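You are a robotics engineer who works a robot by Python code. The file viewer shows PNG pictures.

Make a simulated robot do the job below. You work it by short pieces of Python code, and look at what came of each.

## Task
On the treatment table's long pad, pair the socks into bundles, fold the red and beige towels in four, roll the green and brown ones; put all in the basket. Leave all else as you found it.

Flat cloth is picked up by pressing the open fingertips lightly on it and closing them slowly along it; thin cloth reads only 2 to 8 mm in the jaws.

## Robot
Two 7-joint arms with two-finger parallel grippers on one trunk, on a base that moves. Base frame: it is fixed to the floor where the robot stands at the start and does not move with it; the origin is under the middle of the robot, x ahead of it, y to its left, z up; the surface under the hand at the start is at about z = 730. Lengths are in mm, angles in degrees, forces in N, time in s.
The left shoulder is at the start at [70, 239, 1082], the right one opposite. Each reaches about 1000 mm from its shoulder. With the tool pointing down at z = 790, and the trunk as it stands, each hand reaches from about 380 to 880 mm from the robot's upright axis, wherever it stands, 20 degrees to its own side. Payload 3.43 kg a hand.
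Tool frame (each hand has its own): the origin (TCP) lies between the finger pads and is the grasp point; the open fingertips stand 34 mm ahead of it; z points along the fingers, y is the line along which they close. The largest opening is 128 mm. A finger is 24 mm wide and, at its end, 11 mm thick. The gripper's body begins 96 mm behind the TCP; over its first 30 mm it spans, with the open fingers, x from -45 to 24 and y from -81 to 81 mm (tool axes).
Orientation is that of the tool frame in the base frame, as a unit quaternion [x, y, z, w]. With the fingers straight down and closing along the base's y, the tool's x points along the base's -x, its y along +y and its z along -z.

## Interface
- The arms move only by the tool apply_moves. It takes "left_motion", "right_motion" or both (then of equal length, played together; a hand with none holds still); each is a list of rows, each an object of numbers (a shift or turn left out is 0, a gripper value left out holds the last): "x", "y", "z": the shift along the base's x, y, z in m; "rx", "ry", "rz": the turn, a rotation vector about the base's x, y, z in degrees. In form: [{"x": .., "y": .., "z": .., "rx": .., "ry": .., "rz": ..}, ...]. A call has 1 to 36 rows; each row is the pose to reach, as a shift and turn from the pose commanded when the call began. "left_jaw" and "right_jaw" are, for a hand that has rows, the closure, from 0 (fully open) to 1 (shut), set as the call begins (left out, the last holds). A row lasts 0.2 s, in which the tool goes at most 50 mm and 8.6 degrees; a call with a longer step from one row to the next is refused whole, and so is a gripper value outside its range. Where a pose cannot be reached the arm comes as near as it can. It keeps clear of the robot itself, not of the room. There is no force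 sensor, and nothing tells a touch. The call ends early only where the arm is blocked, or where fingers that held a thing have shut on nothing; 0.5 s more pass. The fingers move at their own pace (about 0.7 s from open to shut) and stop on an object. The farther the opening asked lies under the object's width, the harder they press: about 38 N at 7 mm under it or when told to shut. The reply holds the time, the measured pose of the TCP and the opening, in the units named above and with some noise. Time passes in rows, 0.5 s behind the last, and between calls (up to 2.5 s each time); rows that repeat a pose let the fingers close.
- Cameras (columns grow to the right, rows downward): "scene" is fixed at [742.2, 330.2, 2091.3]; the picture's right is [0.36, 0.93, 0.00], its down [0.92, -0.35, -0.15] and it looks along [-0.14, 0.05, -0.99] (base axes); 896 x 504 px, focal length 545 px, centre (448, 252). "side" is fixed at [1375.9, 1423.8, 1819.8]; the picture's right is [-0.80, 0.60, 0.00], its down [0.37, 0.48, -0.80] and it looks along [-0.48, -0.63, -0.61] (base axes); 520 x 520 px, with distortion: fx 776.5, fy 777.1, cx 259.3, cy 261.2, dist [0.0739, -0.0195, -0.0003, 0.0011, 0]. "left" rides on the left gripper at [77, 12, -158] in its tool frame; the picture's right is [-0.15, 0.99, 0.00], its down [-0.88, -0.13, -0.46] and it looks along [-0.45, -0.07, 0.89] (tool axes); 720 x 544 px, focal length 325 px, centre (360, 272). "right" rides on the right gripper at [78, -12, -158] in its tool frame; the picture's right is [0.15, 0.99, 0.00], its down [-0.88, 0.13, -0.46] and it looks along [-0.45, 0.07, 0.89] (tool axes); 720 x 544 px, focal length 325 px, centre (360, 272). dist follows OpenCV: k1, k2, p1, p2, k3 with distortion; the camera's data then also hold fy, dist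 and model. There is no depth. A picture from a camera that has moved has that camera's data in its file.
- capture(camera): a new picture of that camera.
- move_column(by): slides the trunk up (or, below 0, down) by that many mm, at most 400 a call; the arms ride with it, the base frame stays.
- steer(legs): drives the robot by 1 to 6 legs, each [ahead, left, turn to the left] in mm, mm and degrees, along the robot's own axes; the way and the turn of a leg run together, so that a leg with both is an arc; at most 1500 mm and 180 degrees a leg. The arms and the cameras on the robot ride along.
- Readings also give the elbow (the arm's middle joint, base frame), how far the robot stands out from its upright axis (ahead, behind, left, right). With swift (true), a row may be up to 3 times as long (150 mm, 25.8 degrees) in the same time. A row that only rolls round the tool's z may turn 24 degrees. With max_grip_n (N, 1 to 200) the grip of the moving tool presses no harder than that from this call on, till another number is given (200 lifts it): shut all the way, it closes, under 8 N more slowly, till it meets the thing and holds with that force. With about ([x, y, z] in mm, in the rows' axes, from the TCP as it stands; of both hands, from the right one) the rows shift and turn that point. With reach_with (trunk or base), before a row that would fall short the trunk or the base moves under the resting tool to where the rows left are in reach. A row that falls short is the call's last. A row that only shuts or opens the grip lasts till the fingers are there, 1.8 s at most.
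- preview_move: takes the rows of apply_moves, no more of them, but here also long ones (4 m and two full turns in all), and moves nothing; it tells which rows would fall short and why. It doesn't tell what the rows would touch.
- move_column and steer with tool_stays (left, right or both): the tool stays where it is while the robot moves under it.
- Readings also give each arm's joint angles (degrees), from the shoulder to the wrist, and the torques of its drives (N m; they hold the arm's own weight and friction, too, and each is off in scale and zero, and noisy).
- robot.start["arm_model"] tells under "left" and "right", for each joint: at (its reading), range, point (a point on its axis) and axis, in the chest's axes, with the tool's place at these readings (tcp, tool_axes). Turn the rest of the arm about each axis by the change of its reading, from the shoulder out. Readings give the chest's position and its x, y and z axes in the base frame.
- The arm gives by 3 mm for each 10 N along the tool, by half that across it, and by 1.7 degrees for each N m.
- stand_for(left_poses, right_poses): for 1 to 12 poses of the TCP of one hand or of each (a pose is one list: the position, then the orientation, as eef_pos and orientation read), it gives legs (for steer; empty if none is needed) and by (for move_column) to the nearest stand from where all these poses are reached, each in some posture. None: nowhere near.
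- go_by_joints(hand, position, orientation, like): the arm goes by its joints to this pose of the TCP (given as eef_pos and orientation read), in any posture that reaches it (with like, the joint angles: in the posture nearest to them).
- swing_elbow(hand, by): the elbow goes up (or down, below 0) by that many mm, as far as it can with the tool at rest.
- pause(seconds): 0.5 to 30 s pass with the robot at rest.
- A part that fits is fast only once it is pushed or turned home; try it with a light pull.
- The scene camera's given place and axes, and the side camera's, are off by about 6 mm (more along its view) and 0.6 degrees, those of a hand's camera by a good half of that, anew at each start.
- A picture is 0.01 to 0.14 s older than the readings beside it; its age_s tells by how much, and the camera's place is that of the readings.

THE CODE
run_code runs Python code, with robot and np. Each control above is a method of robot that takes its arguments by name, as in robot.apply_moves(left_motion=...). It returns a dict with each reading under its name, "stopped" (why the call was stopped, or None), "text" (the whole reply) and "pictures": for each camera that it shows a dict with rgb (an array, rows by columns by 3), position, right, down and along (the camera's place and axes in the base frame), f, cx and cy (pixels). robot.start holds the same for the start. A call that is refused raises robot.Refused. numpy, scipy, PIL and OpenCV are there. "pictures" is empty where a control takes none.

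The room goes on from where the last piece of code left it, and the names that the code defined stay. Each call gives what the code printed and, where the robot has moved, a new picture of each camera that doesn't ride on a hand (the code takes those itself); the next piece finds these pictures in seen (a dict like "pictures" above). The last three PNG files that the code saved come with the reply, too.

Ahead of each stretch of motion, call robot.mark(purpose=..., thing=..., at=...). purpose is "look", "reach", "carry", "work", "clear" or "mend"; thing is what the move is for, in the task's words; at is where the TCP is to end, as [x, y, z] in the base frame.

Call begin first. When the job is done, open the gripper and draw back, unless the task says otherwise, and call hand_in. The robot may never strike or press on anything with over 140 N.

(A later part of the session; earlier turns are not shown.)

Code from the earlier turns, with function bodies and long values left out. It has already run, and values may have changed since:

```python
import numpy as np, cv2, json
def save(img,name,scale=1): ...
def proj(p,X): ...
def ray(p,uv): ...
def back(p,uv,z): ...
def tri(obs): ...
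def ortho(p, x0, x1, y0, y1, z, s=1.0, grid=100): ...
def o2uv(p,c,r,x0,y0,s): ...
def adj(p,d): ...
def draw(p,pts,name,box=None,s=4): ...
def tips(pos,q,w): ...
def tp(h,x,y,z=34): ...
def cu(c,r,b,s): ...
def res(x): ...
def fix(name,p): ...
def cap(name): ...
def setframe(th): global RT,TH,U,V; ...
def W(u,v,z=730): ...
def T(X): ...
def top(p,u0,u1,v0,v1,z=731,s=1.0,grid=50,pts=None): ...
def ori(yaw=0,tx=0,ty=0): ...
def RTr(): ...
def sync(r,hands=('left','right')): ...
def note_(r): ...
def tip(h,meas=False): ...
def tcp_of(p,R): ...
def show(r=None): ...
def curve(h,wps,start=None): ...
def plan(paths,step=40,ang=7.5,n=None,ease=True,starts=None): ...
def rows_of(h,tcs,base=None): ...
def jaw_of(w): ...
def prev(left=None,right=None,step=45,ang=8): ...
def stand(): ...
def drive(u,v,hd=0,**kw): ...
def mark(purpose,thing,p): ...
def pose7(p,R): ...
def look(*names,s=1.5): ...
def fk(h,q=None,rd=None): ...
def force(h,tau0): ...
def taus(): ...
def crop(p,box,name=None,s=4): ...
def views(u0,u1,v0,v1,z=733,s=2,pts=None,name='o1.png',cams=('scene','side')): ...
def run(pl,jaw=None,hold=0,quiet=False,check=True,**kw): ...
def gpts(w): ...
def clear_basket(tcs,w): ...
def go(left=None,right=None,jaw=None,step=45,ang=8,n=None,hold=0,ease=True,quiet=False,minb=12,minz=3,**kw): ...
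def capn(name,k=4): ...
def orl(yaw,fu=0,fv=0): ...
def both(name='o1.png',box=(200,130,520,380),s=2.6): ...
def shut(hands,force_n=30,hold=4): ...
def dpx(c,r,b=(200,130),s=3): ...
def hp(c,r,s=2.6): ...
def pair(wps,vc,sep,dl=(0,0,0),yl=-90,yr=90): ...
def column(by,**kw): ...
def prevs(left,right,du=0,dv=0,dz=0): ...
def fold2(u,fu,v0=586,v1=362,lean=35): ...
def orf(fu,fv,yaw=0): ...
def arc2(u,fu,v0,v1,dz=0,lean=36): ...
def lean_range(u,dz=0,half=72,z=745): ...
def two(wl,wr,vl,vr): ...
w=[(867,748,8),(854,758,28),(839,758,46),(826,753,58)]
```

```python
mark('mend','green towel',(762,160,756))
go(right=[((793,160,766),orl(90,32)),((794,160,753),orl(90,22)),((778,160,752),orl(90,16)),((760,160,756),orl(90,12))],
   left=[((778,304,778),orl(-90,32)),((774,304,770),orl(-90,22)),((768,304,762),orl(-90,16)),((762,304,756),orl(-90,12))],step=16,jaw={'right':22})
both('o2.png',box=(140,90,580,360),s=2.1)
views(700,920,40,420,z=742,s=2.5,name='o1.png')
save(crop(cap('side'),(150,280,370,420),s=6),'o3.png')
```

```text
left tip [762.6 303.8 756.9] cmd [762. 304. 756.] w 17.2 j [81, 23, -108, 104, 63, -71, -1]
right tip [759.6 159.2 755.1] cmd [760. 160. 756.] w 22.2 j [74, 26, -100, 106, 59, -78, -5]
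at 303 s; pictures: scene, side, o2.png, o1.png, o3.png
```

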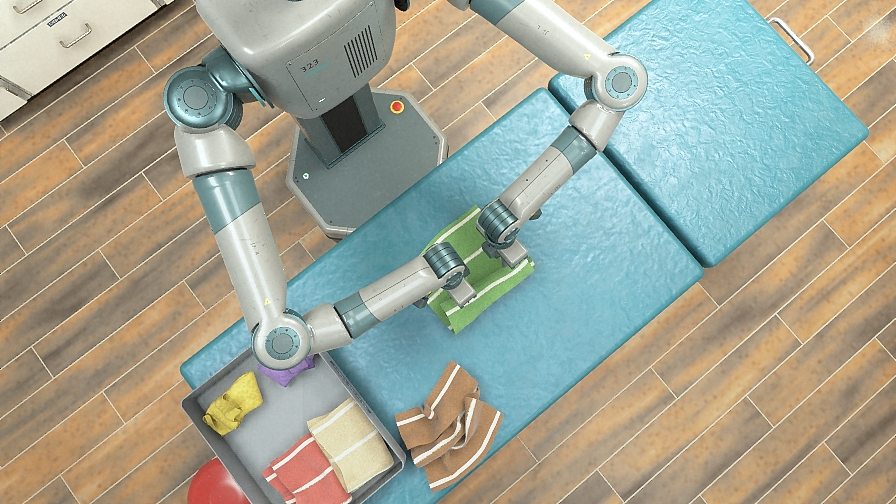

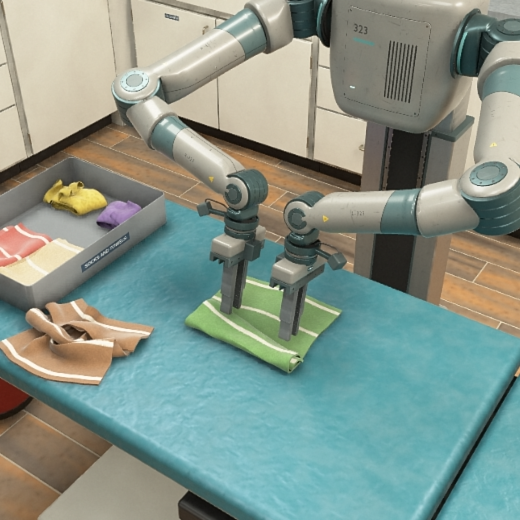

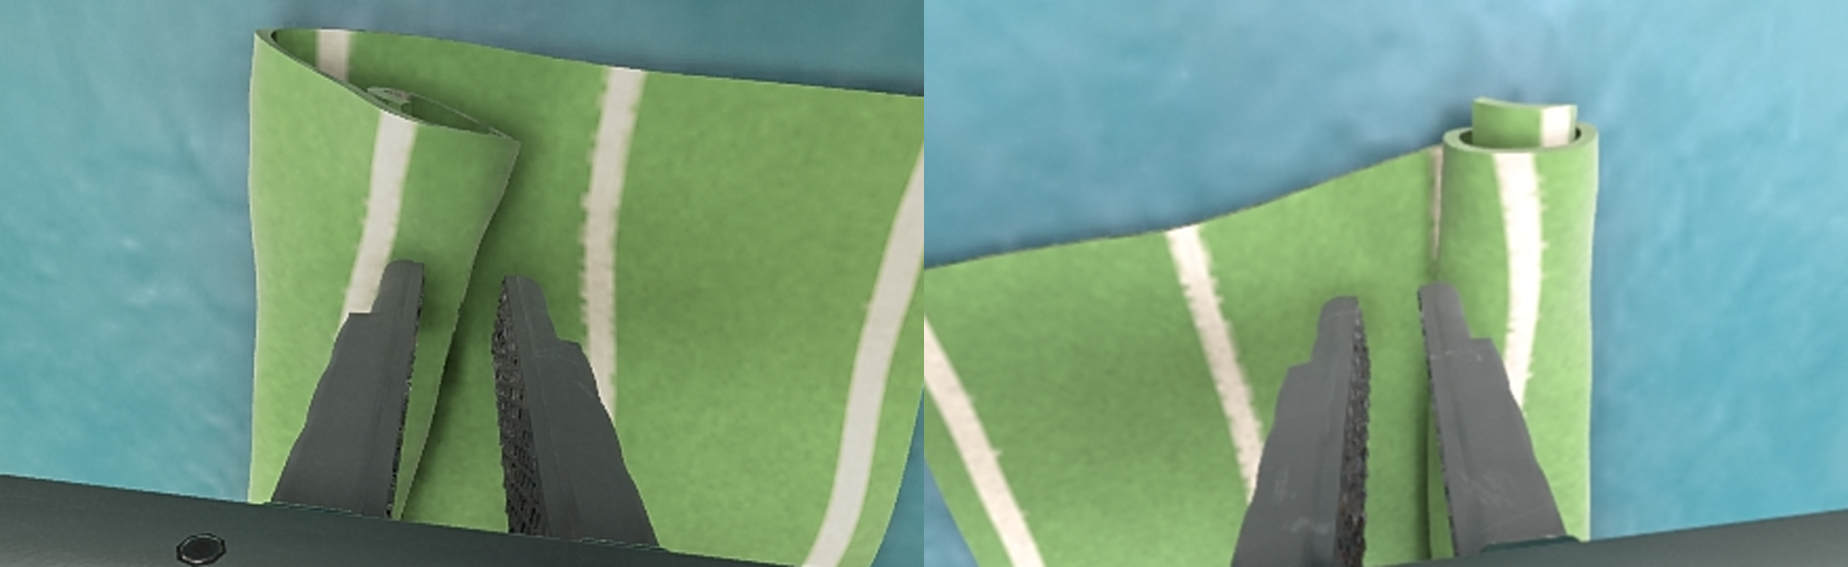

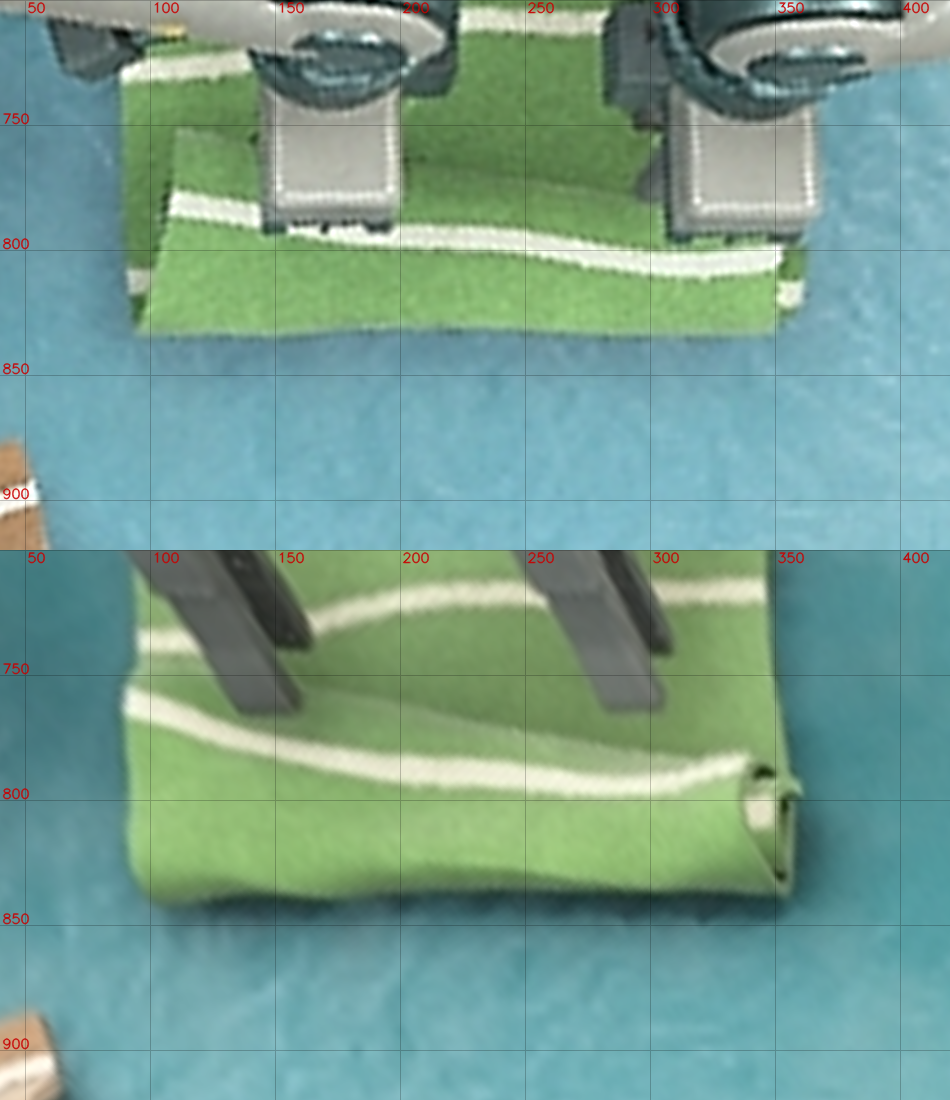

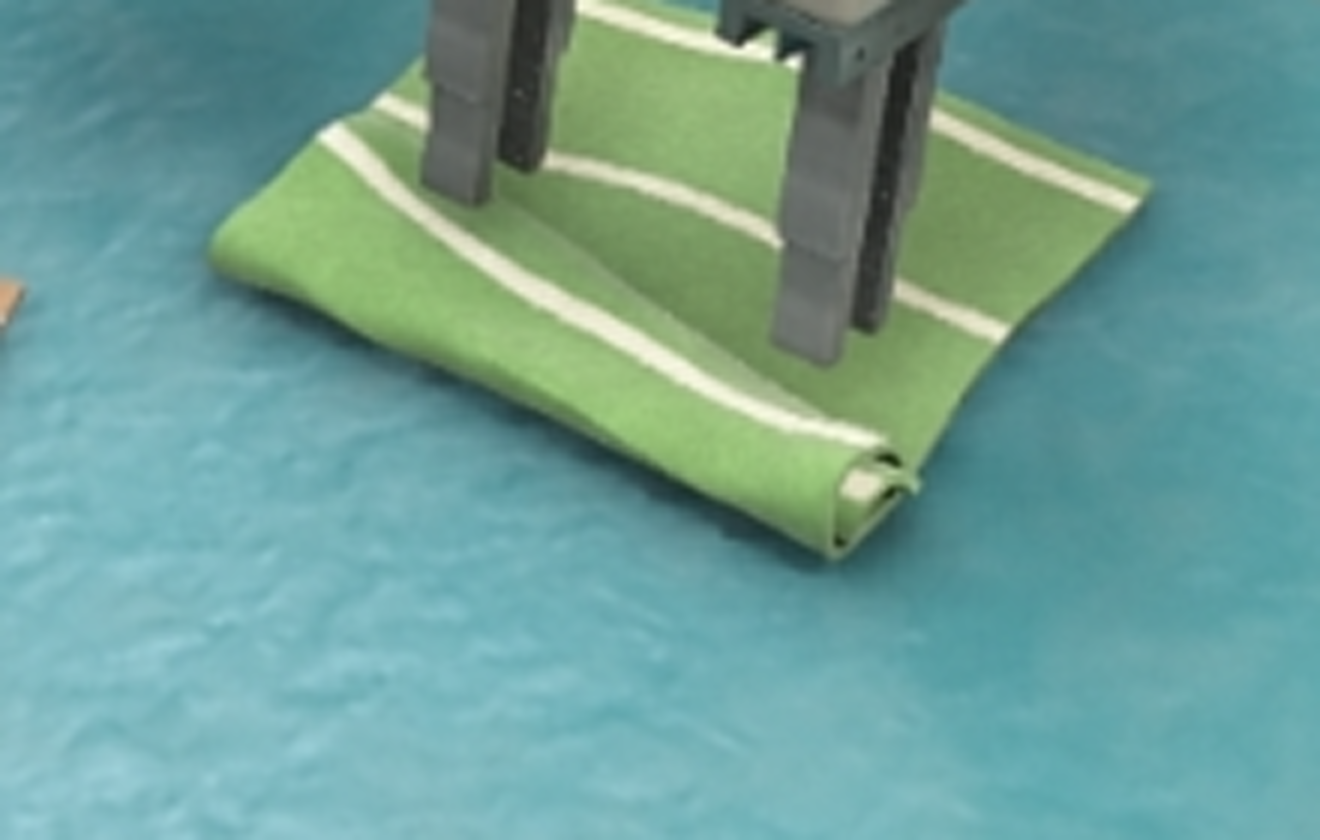

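```python
mark('mend','green towel',(738,152,733))
t0=taus()
go(**two([(759,748,7),(760,732.3,5)],[(739,752,7),(737,732.3,4.5)],300,152),step=16,jaw={'left':13,'right':13})
for h in('left','right'): print(h,force(h,t0[h])[0])
both('o1.png',box=(140,90,580,360),s=2.1)
go(**two([(760,732.5,5)],[(737,733.2,4.5)],300,152),n=1,hold=2,jaw={'left':29,'right':64})
for h in('left','right'): print(h,force(h,t0[h])[0])
both('o2.png',box=(140,90,580,360),s=2.1)
views(660,900,40,420,z=742,s=2.5,name='o3.png')
```

```text
left tip [760.1 300.4 734.3] cmd [760.  300.  732.3] w 13.3 j [79, 21, -107, 97, 71, -70, -9]
right tip [736.3 151.7 733.6] cmd [737.  152.  732.3] w 11.3 j [73, 26, -99, 103, 66, -77, -9]
left [-0.4  0.5  2.9]
right [-2.5 -2.9  7.4]
left tip [760.7 300.3 734.6] cmd [760.  300.  732.5] w 28.9 j [79, 21, -107, 97, 72, -70, -9]
right tip [737.6 152.  735.3] cmd [737.  152.  733.2] w 63.6 j [73, 26, -99, 102, 67, -77, -10]
left [ 1.4 -1.2  3.5]
right [-1.3 -1.8  8.3]
at 306 s; pictures: scene, side, o1.png, o2.png, o3.png
```

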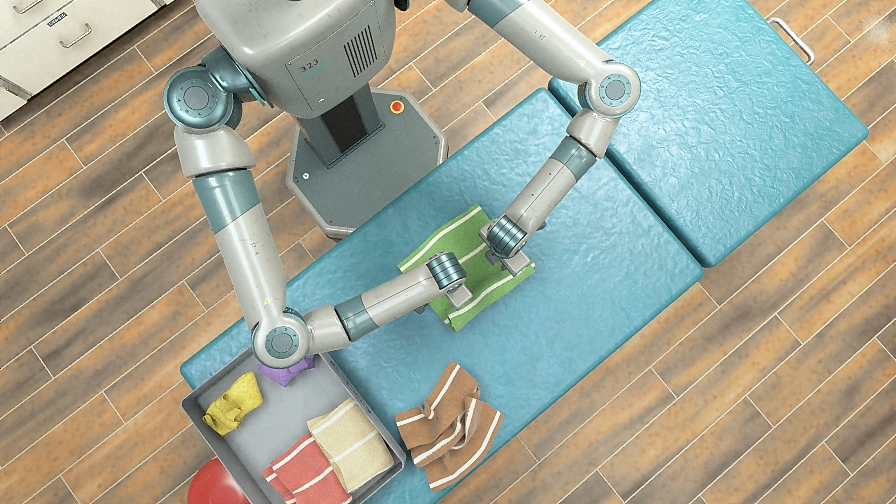

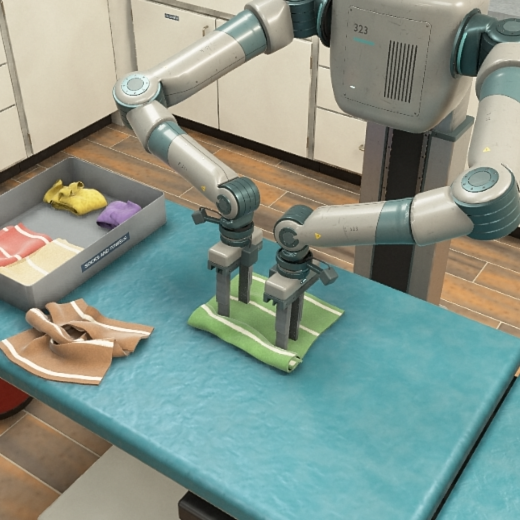

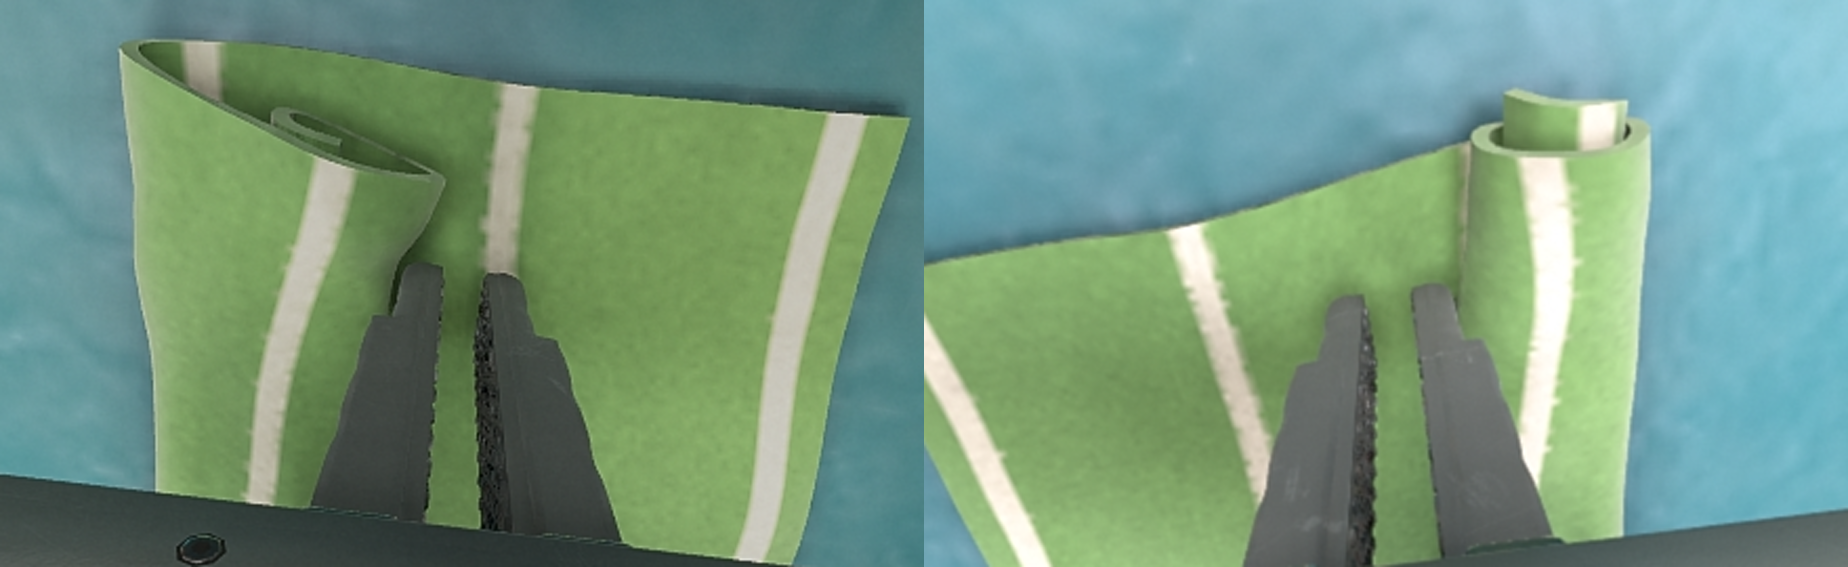

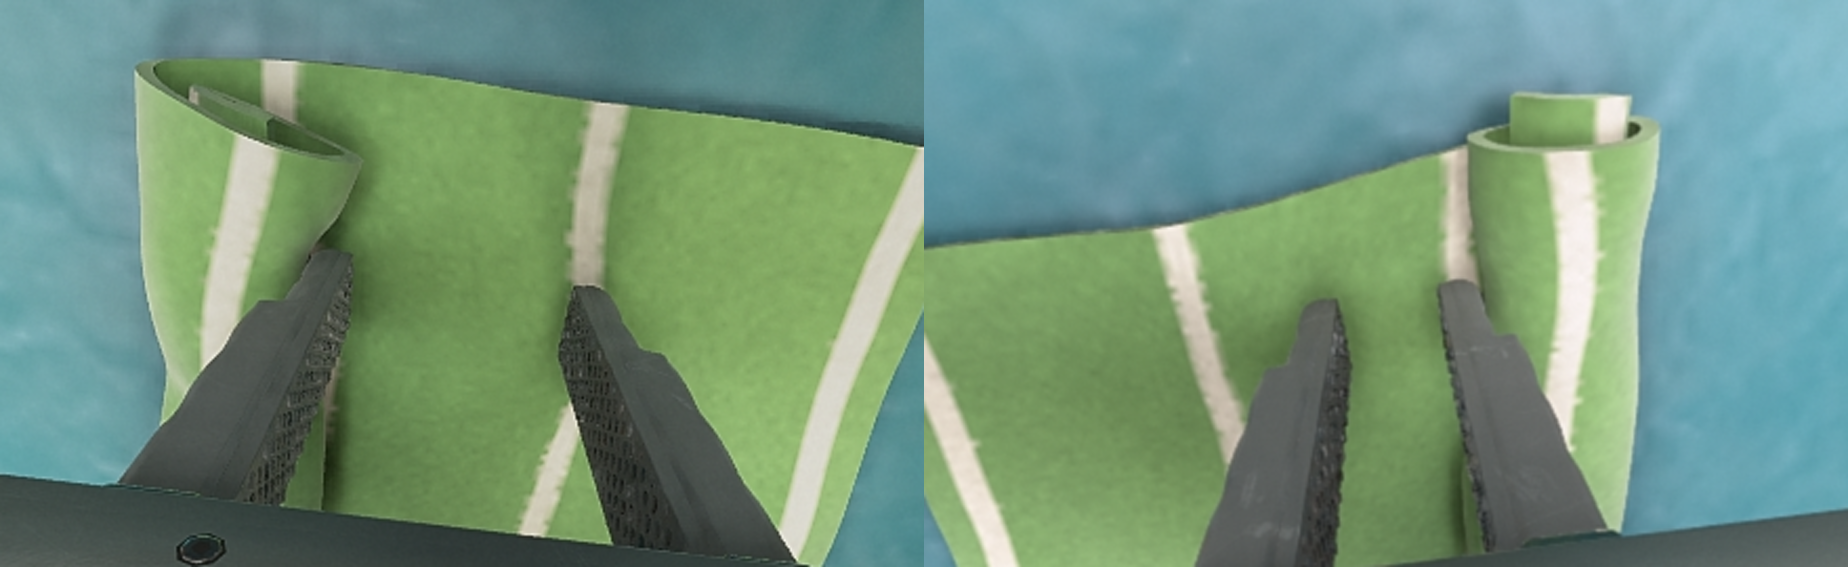

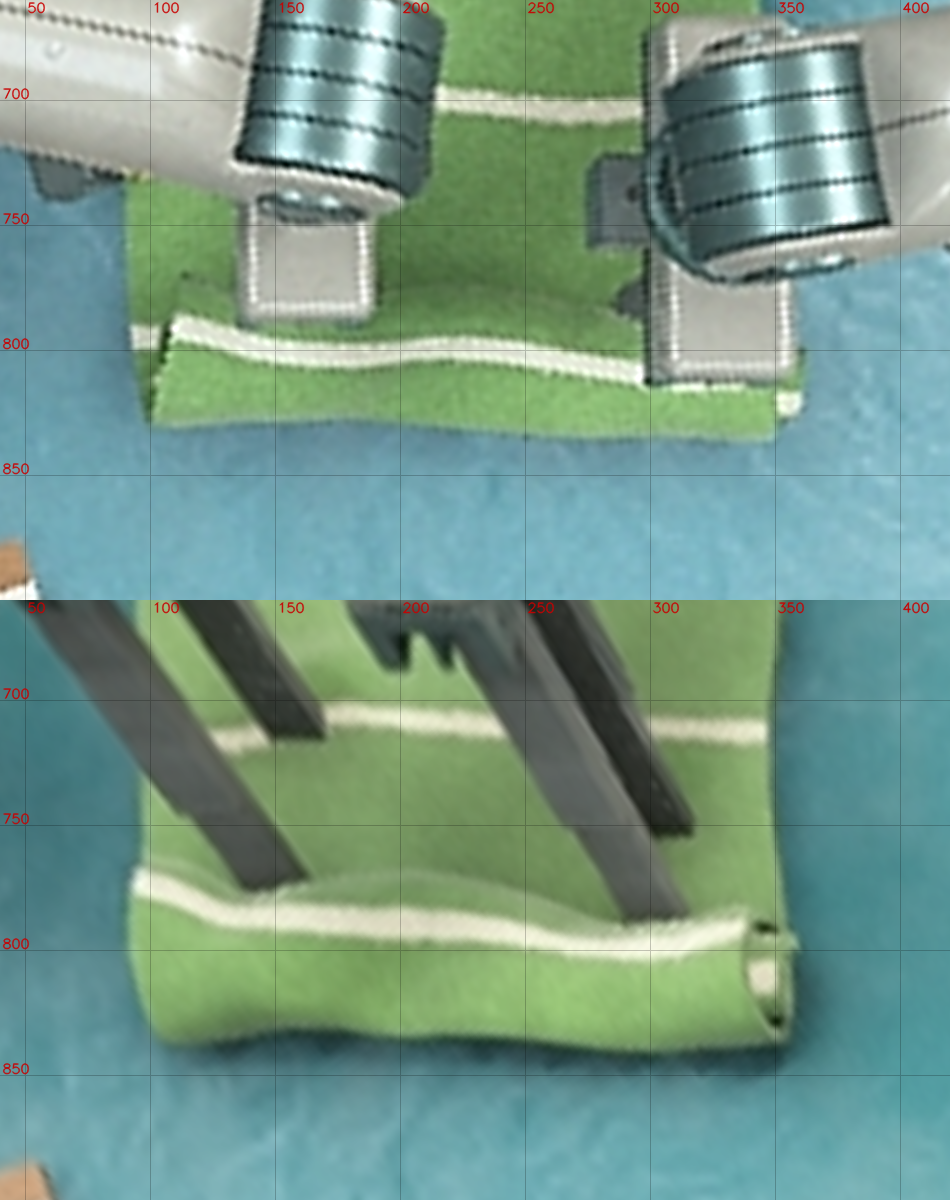

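```python
print(orl(-180,74).apply([1,0,0]),orl(-180,74).apply([0,0,1]))
def rail(uc,zc,vc,lam=74,zt=732.5,over=14,grow=0.047,yaw=-180):
    """stroke over a roll with centre uc pressed to height zc; returns start tip, end tip, advance"""
    c,s=np.cos(np.radians(lam)),np.sin(np.radians(lam))
    S=(zc-zt)/c; off=np.array([12*c,0,12*s])
    p0=np.array([uc+S*s,vc,zt])+off
    adv=S+over
    p1=p0+adv*np.array([-1-s,0,c+grow])
    return p0,p1,adv
p0,p1,adv=rail(806,750,225); print(p0,p1,adv)
O=orl(-180,74)
Lw=[((762,298,768),orl(-95,10)),((810,265,810),orl(-140,42)),((p0[0]+4,228,788),orl(-178,72)),(p0+[2,0,10],O),(p0,O)]
Rw=[((738,150,768),orl(90,8)),((745,60,825),orl(90,10)),((750,0,860),orl(90,10)),((750,-12,870),orl(90,10)),((750,-15,872),orl(90,10))]
prev(left=Lw,right=Rw)
q0,q1,adv2=rail(806-adv,754,225); print(q0,q1,adv2)
prev(left=Lw+[(p1,O),(q0+[0,0,30],O),(q0,O),(q1,O)],right=Rw+[Rw[-1]]*4)
pl=plan(dict(left=Lw+[(p1,O)],right=Rw+[Rw[-1]])); print(clear_basket(pl['left'],128),clear_basket(pl['right'],64))
```

```text
[0.3 0.  1. ] [ 1.   0.  -0.3]
[870.3 225.  744. ] [718.4 225.  769. ] 77.48921737450776
17 rows; every row is in reach
[806.8 225.  744. ] [626.4 225.  773.7] 92.00103848868096
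36 rows; every row is in reach
(np.float64(318.9999999999999), np.float64(6.612321171616827)) (np.float64(156.09718778696248), np.float64(54.48449006853491))
at 306 s; pictures: scene, side
```

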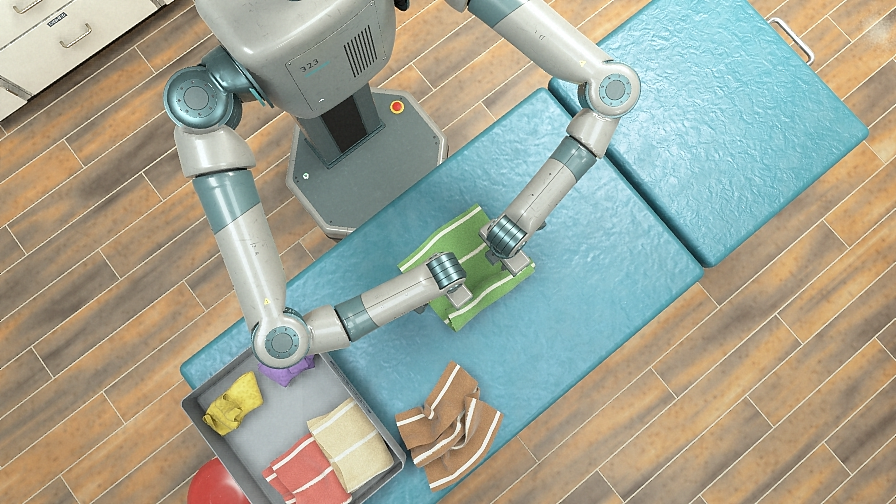

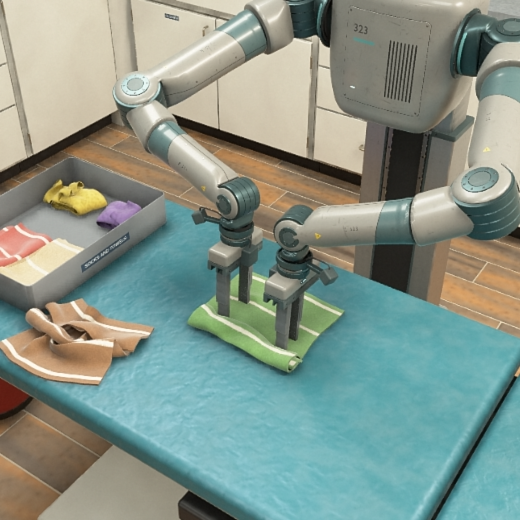

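```python
mark('reach','green towel',p0+[0,0,-24])
go(left=[((757,300,745),orl(-90,5)),((757,299,772),orl(-93,8))],right=[((734,152,746),orl(90,4.5)),((734,146,772),orl(90,6))],n=2,quiet=True)
go(left=Lw[1:4],right=Rw[1:4],jaw={'left':128})
t0=taus()
save(crop(cap('side'),(130,220,390,420),s=5),'o3.png')
look('left')
views(660,900,40,420,z=745,s=2.5,name='o1.png')
```

```text
left tip [872.5 225.  754.3] cmd [872.3 225.  754. ] w 127.9 j [69, 5, -128, 91, -7, -90, -52]
right tip [749.7 -12.2 868.8] cmd [750. -12. 870.] w 64.0 j [84, 50, -95, 117, 73, -80, -20]
at 311 s; pictures: scene, side, o3.png, left.png, o1.png
```

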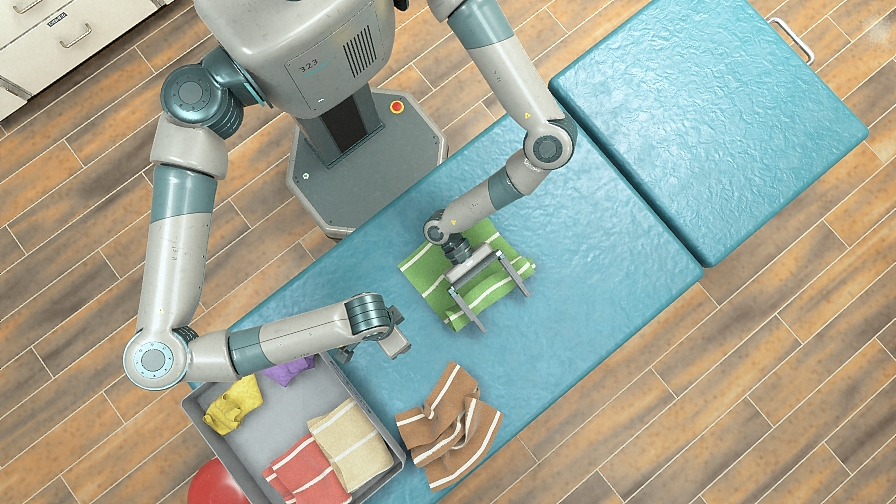

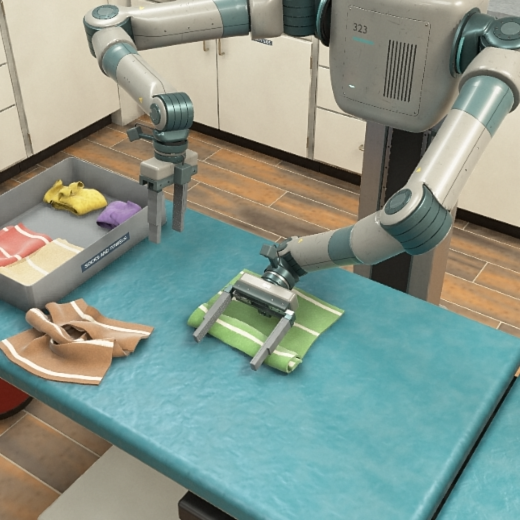

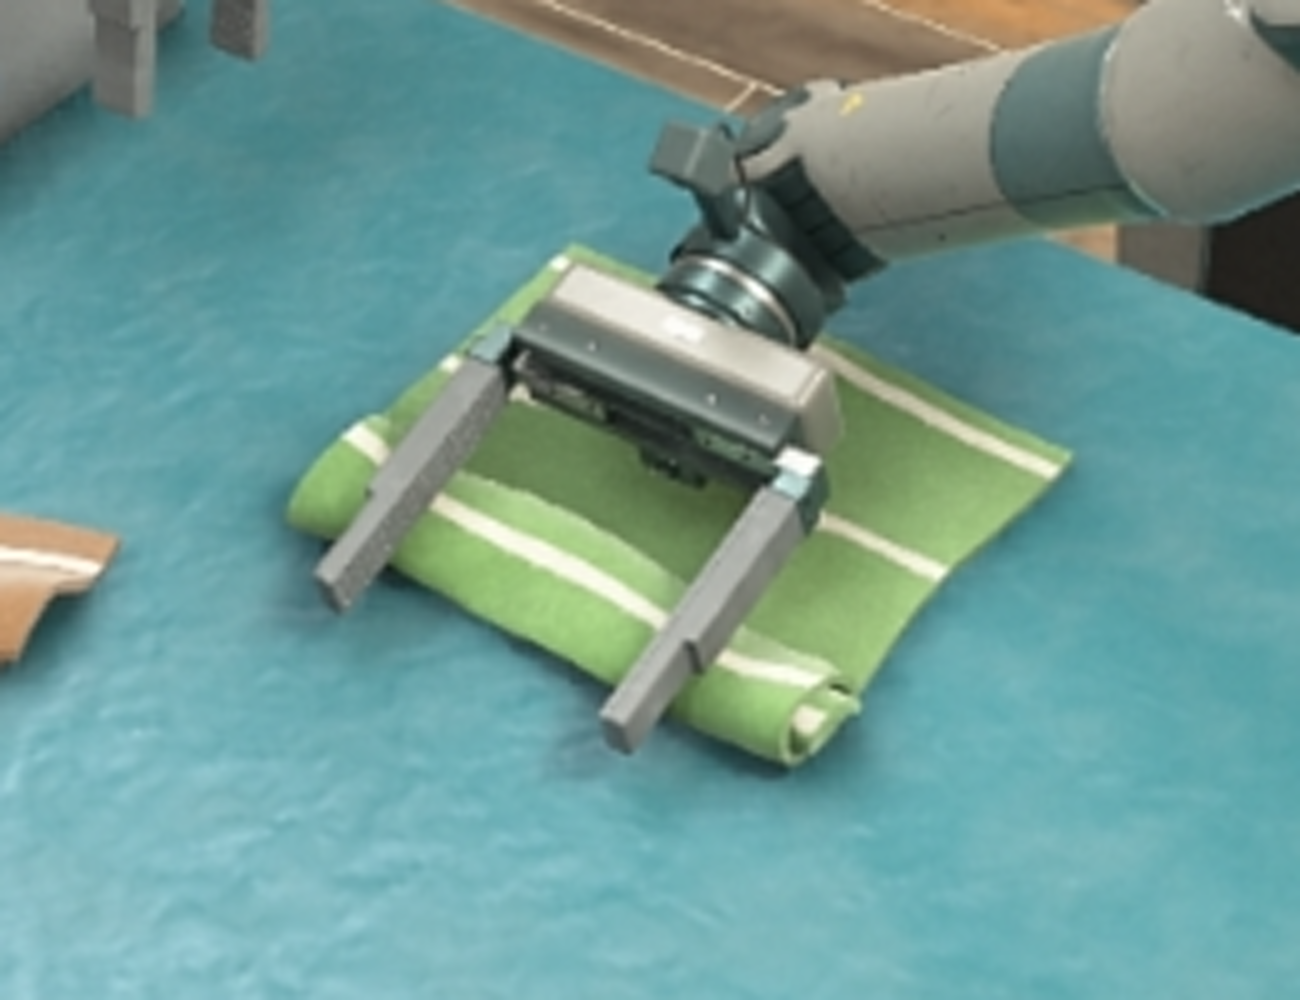

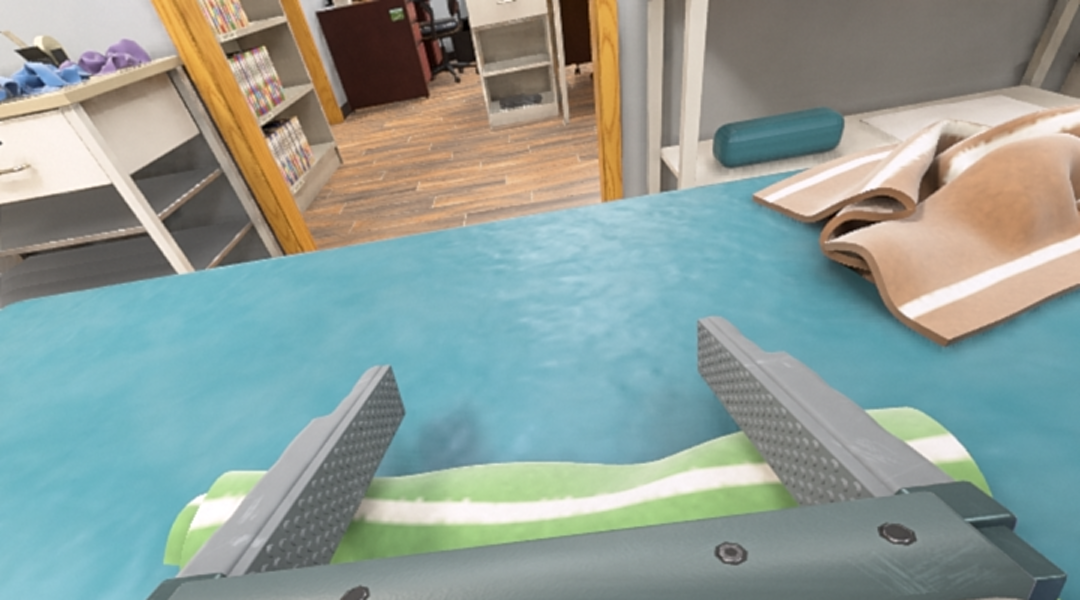

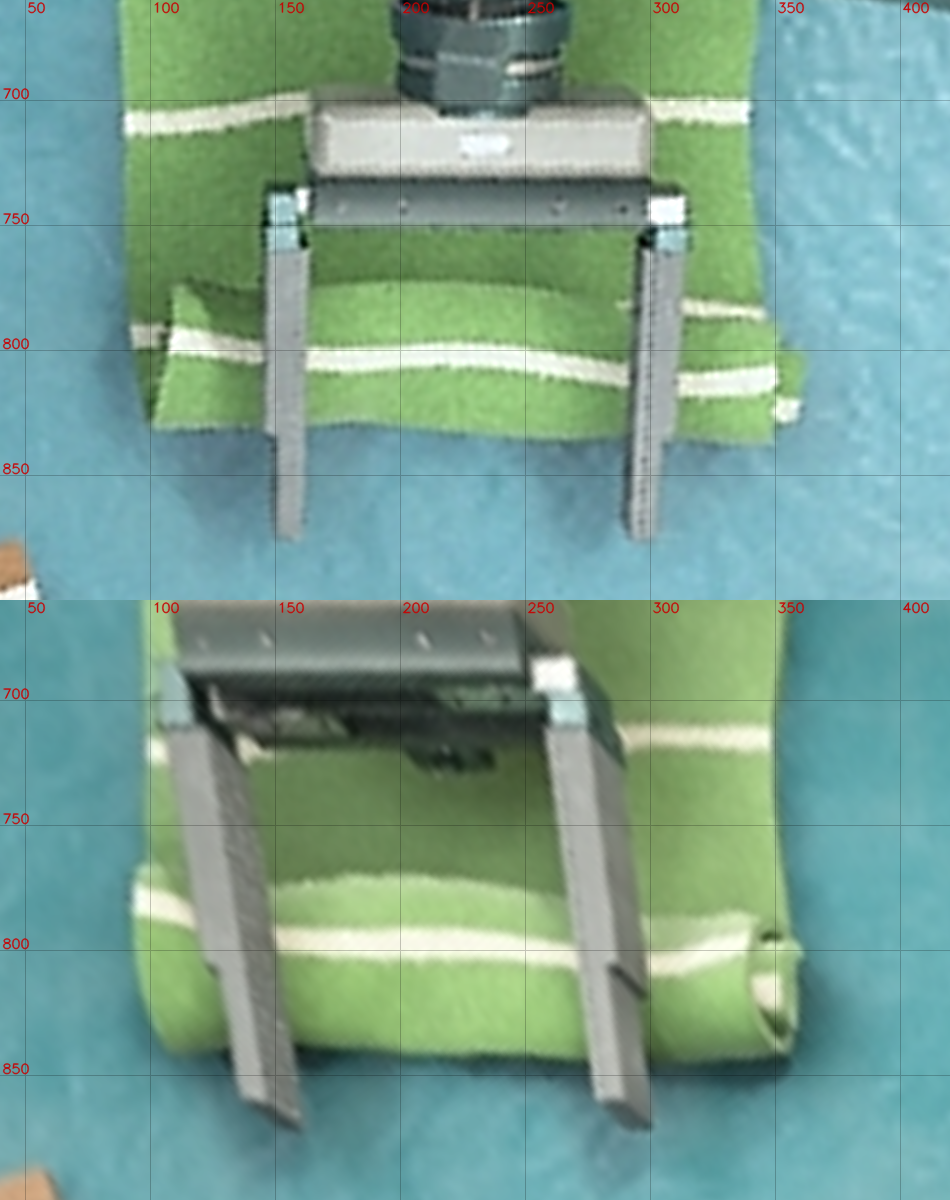

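```python
p0,p1,adv=rail(806,747.7,225); print(p0,p1,adv)
pm=p0+(p1-p0)*0.5
mark('work','green towel',pm+[0,0,-24])
go(left=[(p0+[1,0,1],O),(p0+(p1-p0)*0.06,O),(pm,O)],step=16)
print(force('left',t0['left'])[0])
save(crop(cap('side'),(130,220,390,420),s=5),'o3.png')
look('left')
views(600,860,40,420,z=745,s=2.5,name='o1.png')
```

```text
[862.3 225.  744. ] [726.7 225.  766.3] 69.14492023385833
left tip [794.9 225.  754.9] cmd [794.5 225.  755.2] w 127.9 j [62, 8, -123, 102, -14, -101, -59]
right tip [749.8 -12.3 868.8] cmd [750. -12. 870.] w 64.0 j [84, 50, -95, 117, 73, -80, -20]
[ 7.2 -0.5  0.4]
at 313 s; pictures: scene, side, o3.png, left.png, o1.png
```

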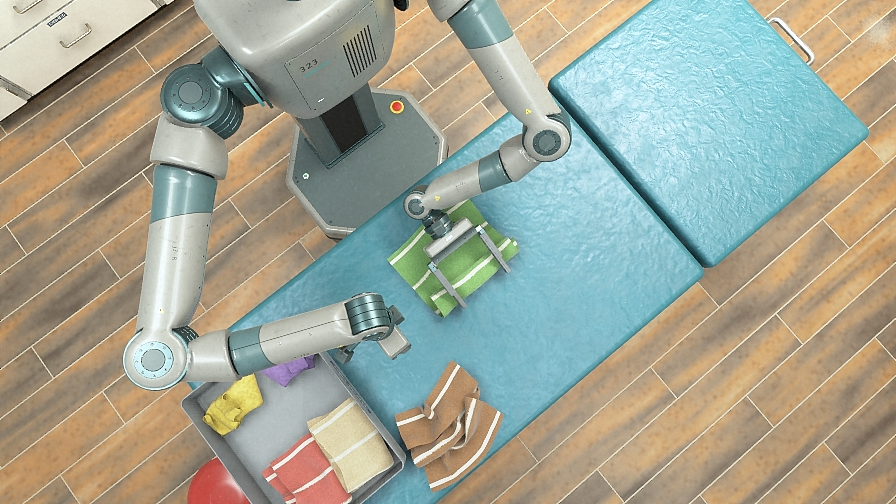

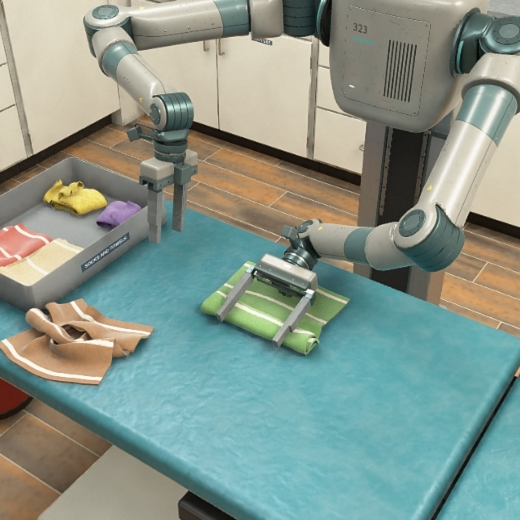

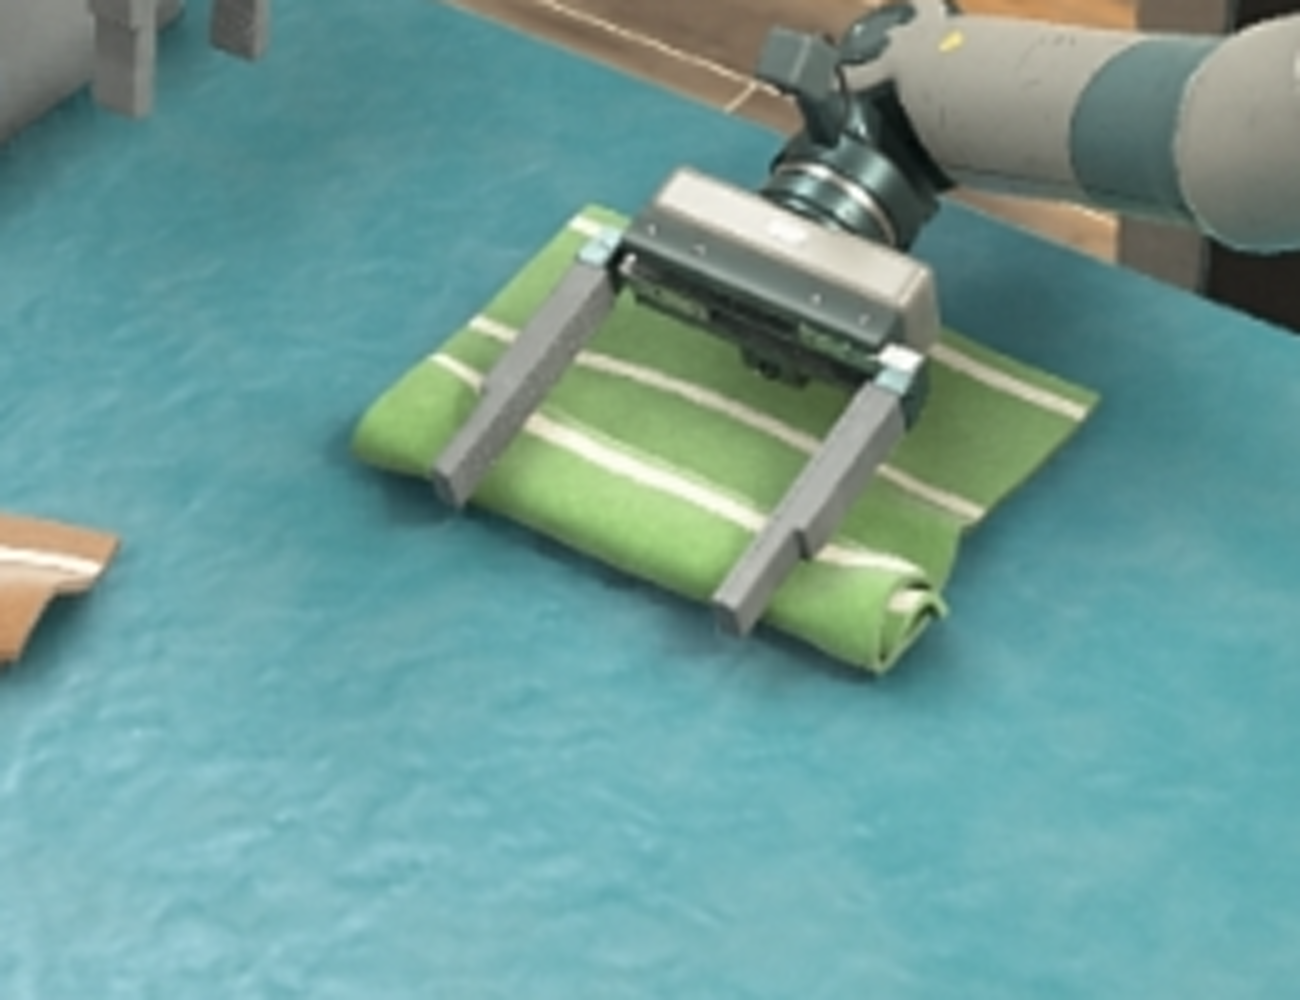

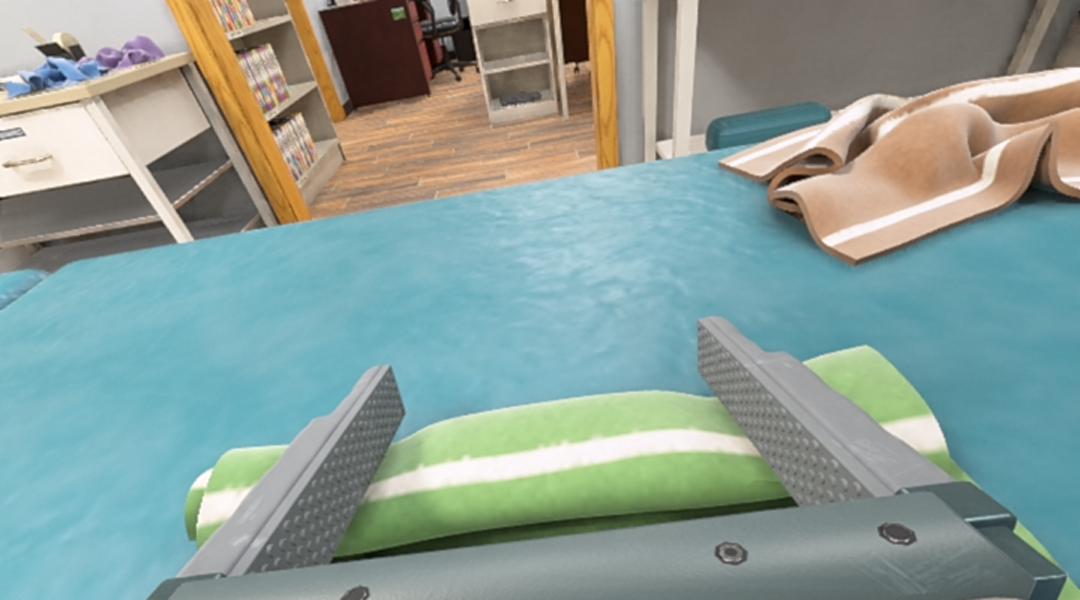

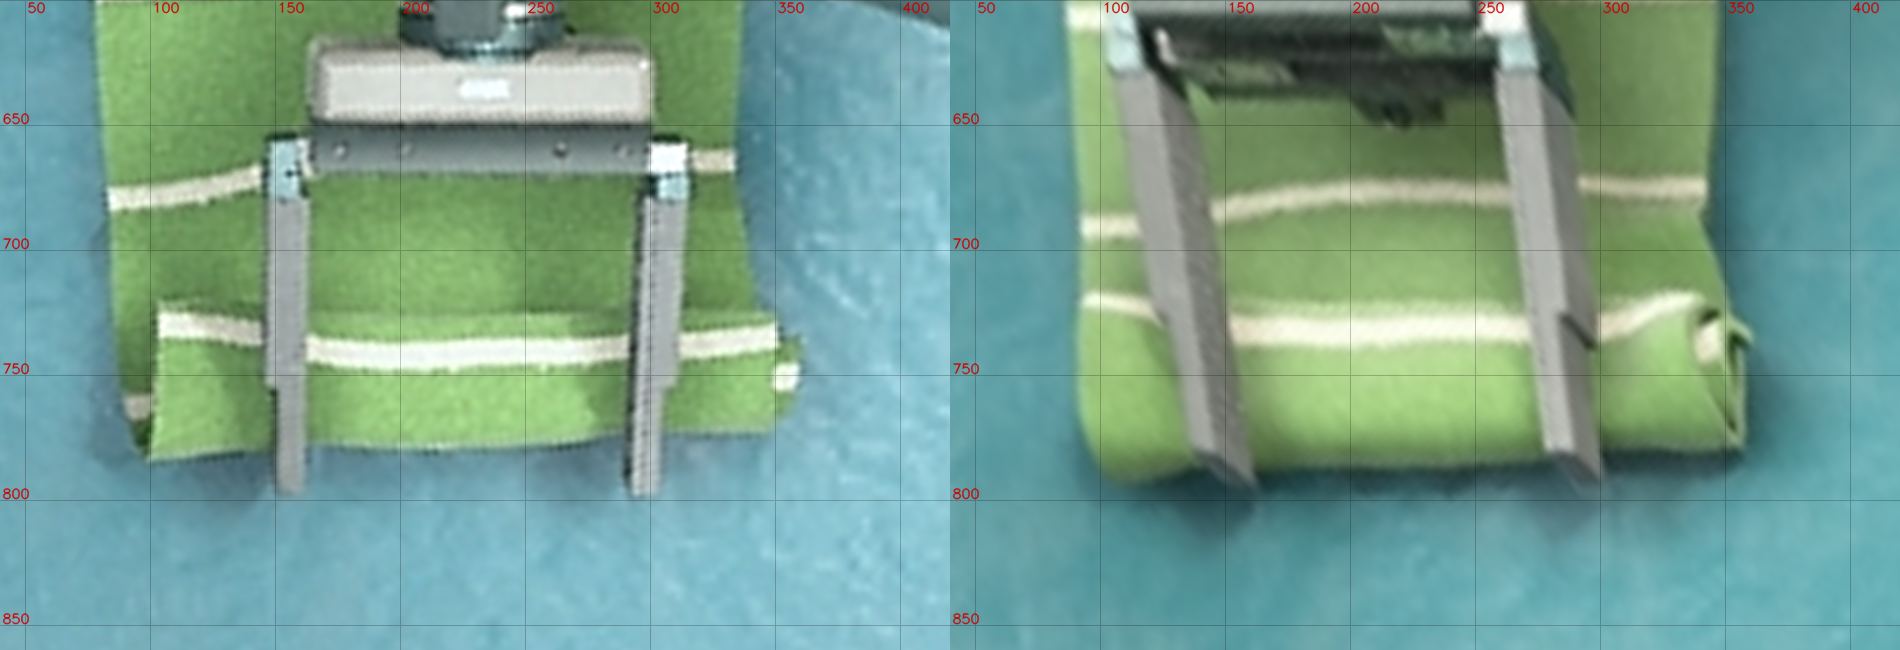

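```python
mark('reach','green towel',(765,228,785))
go(left=[((797,226,782),orl(-178,70))],n=2,quiet=True)
go(left=[((785,262,812),orl(-140,38)),((766,298,800),orl(-98,4)),((763,300,782),orl(-90,-4))],
   right=[((756,50,850),orl(90,6)),((766,135,805),orl(90,0)),((768,154,782),orl(90,-4))],jaw={'left':38,'right':38})
both('o2.png',box=(140,90,580,360),s=2.1)
views(540,820,40,420,z=745,s=2.5,name='o1.png')
save(crop(cap('side'),(170,240,390,400),s=6),'o3.png')
```

```text
left tip [763.2 300.4 782.5] cmd [763. 300. 782.] w 37.4 j [59, 19, -68, 92, 64, -102, -25]
right tip [767.7 154.4 781.3] cmd [768. 154. 782.] w 37.1 j [77, 24, -96, 92, 81, -81, -20]
at 319 s; pictures: scene, side, o2.png, o1.png, o3.png
```

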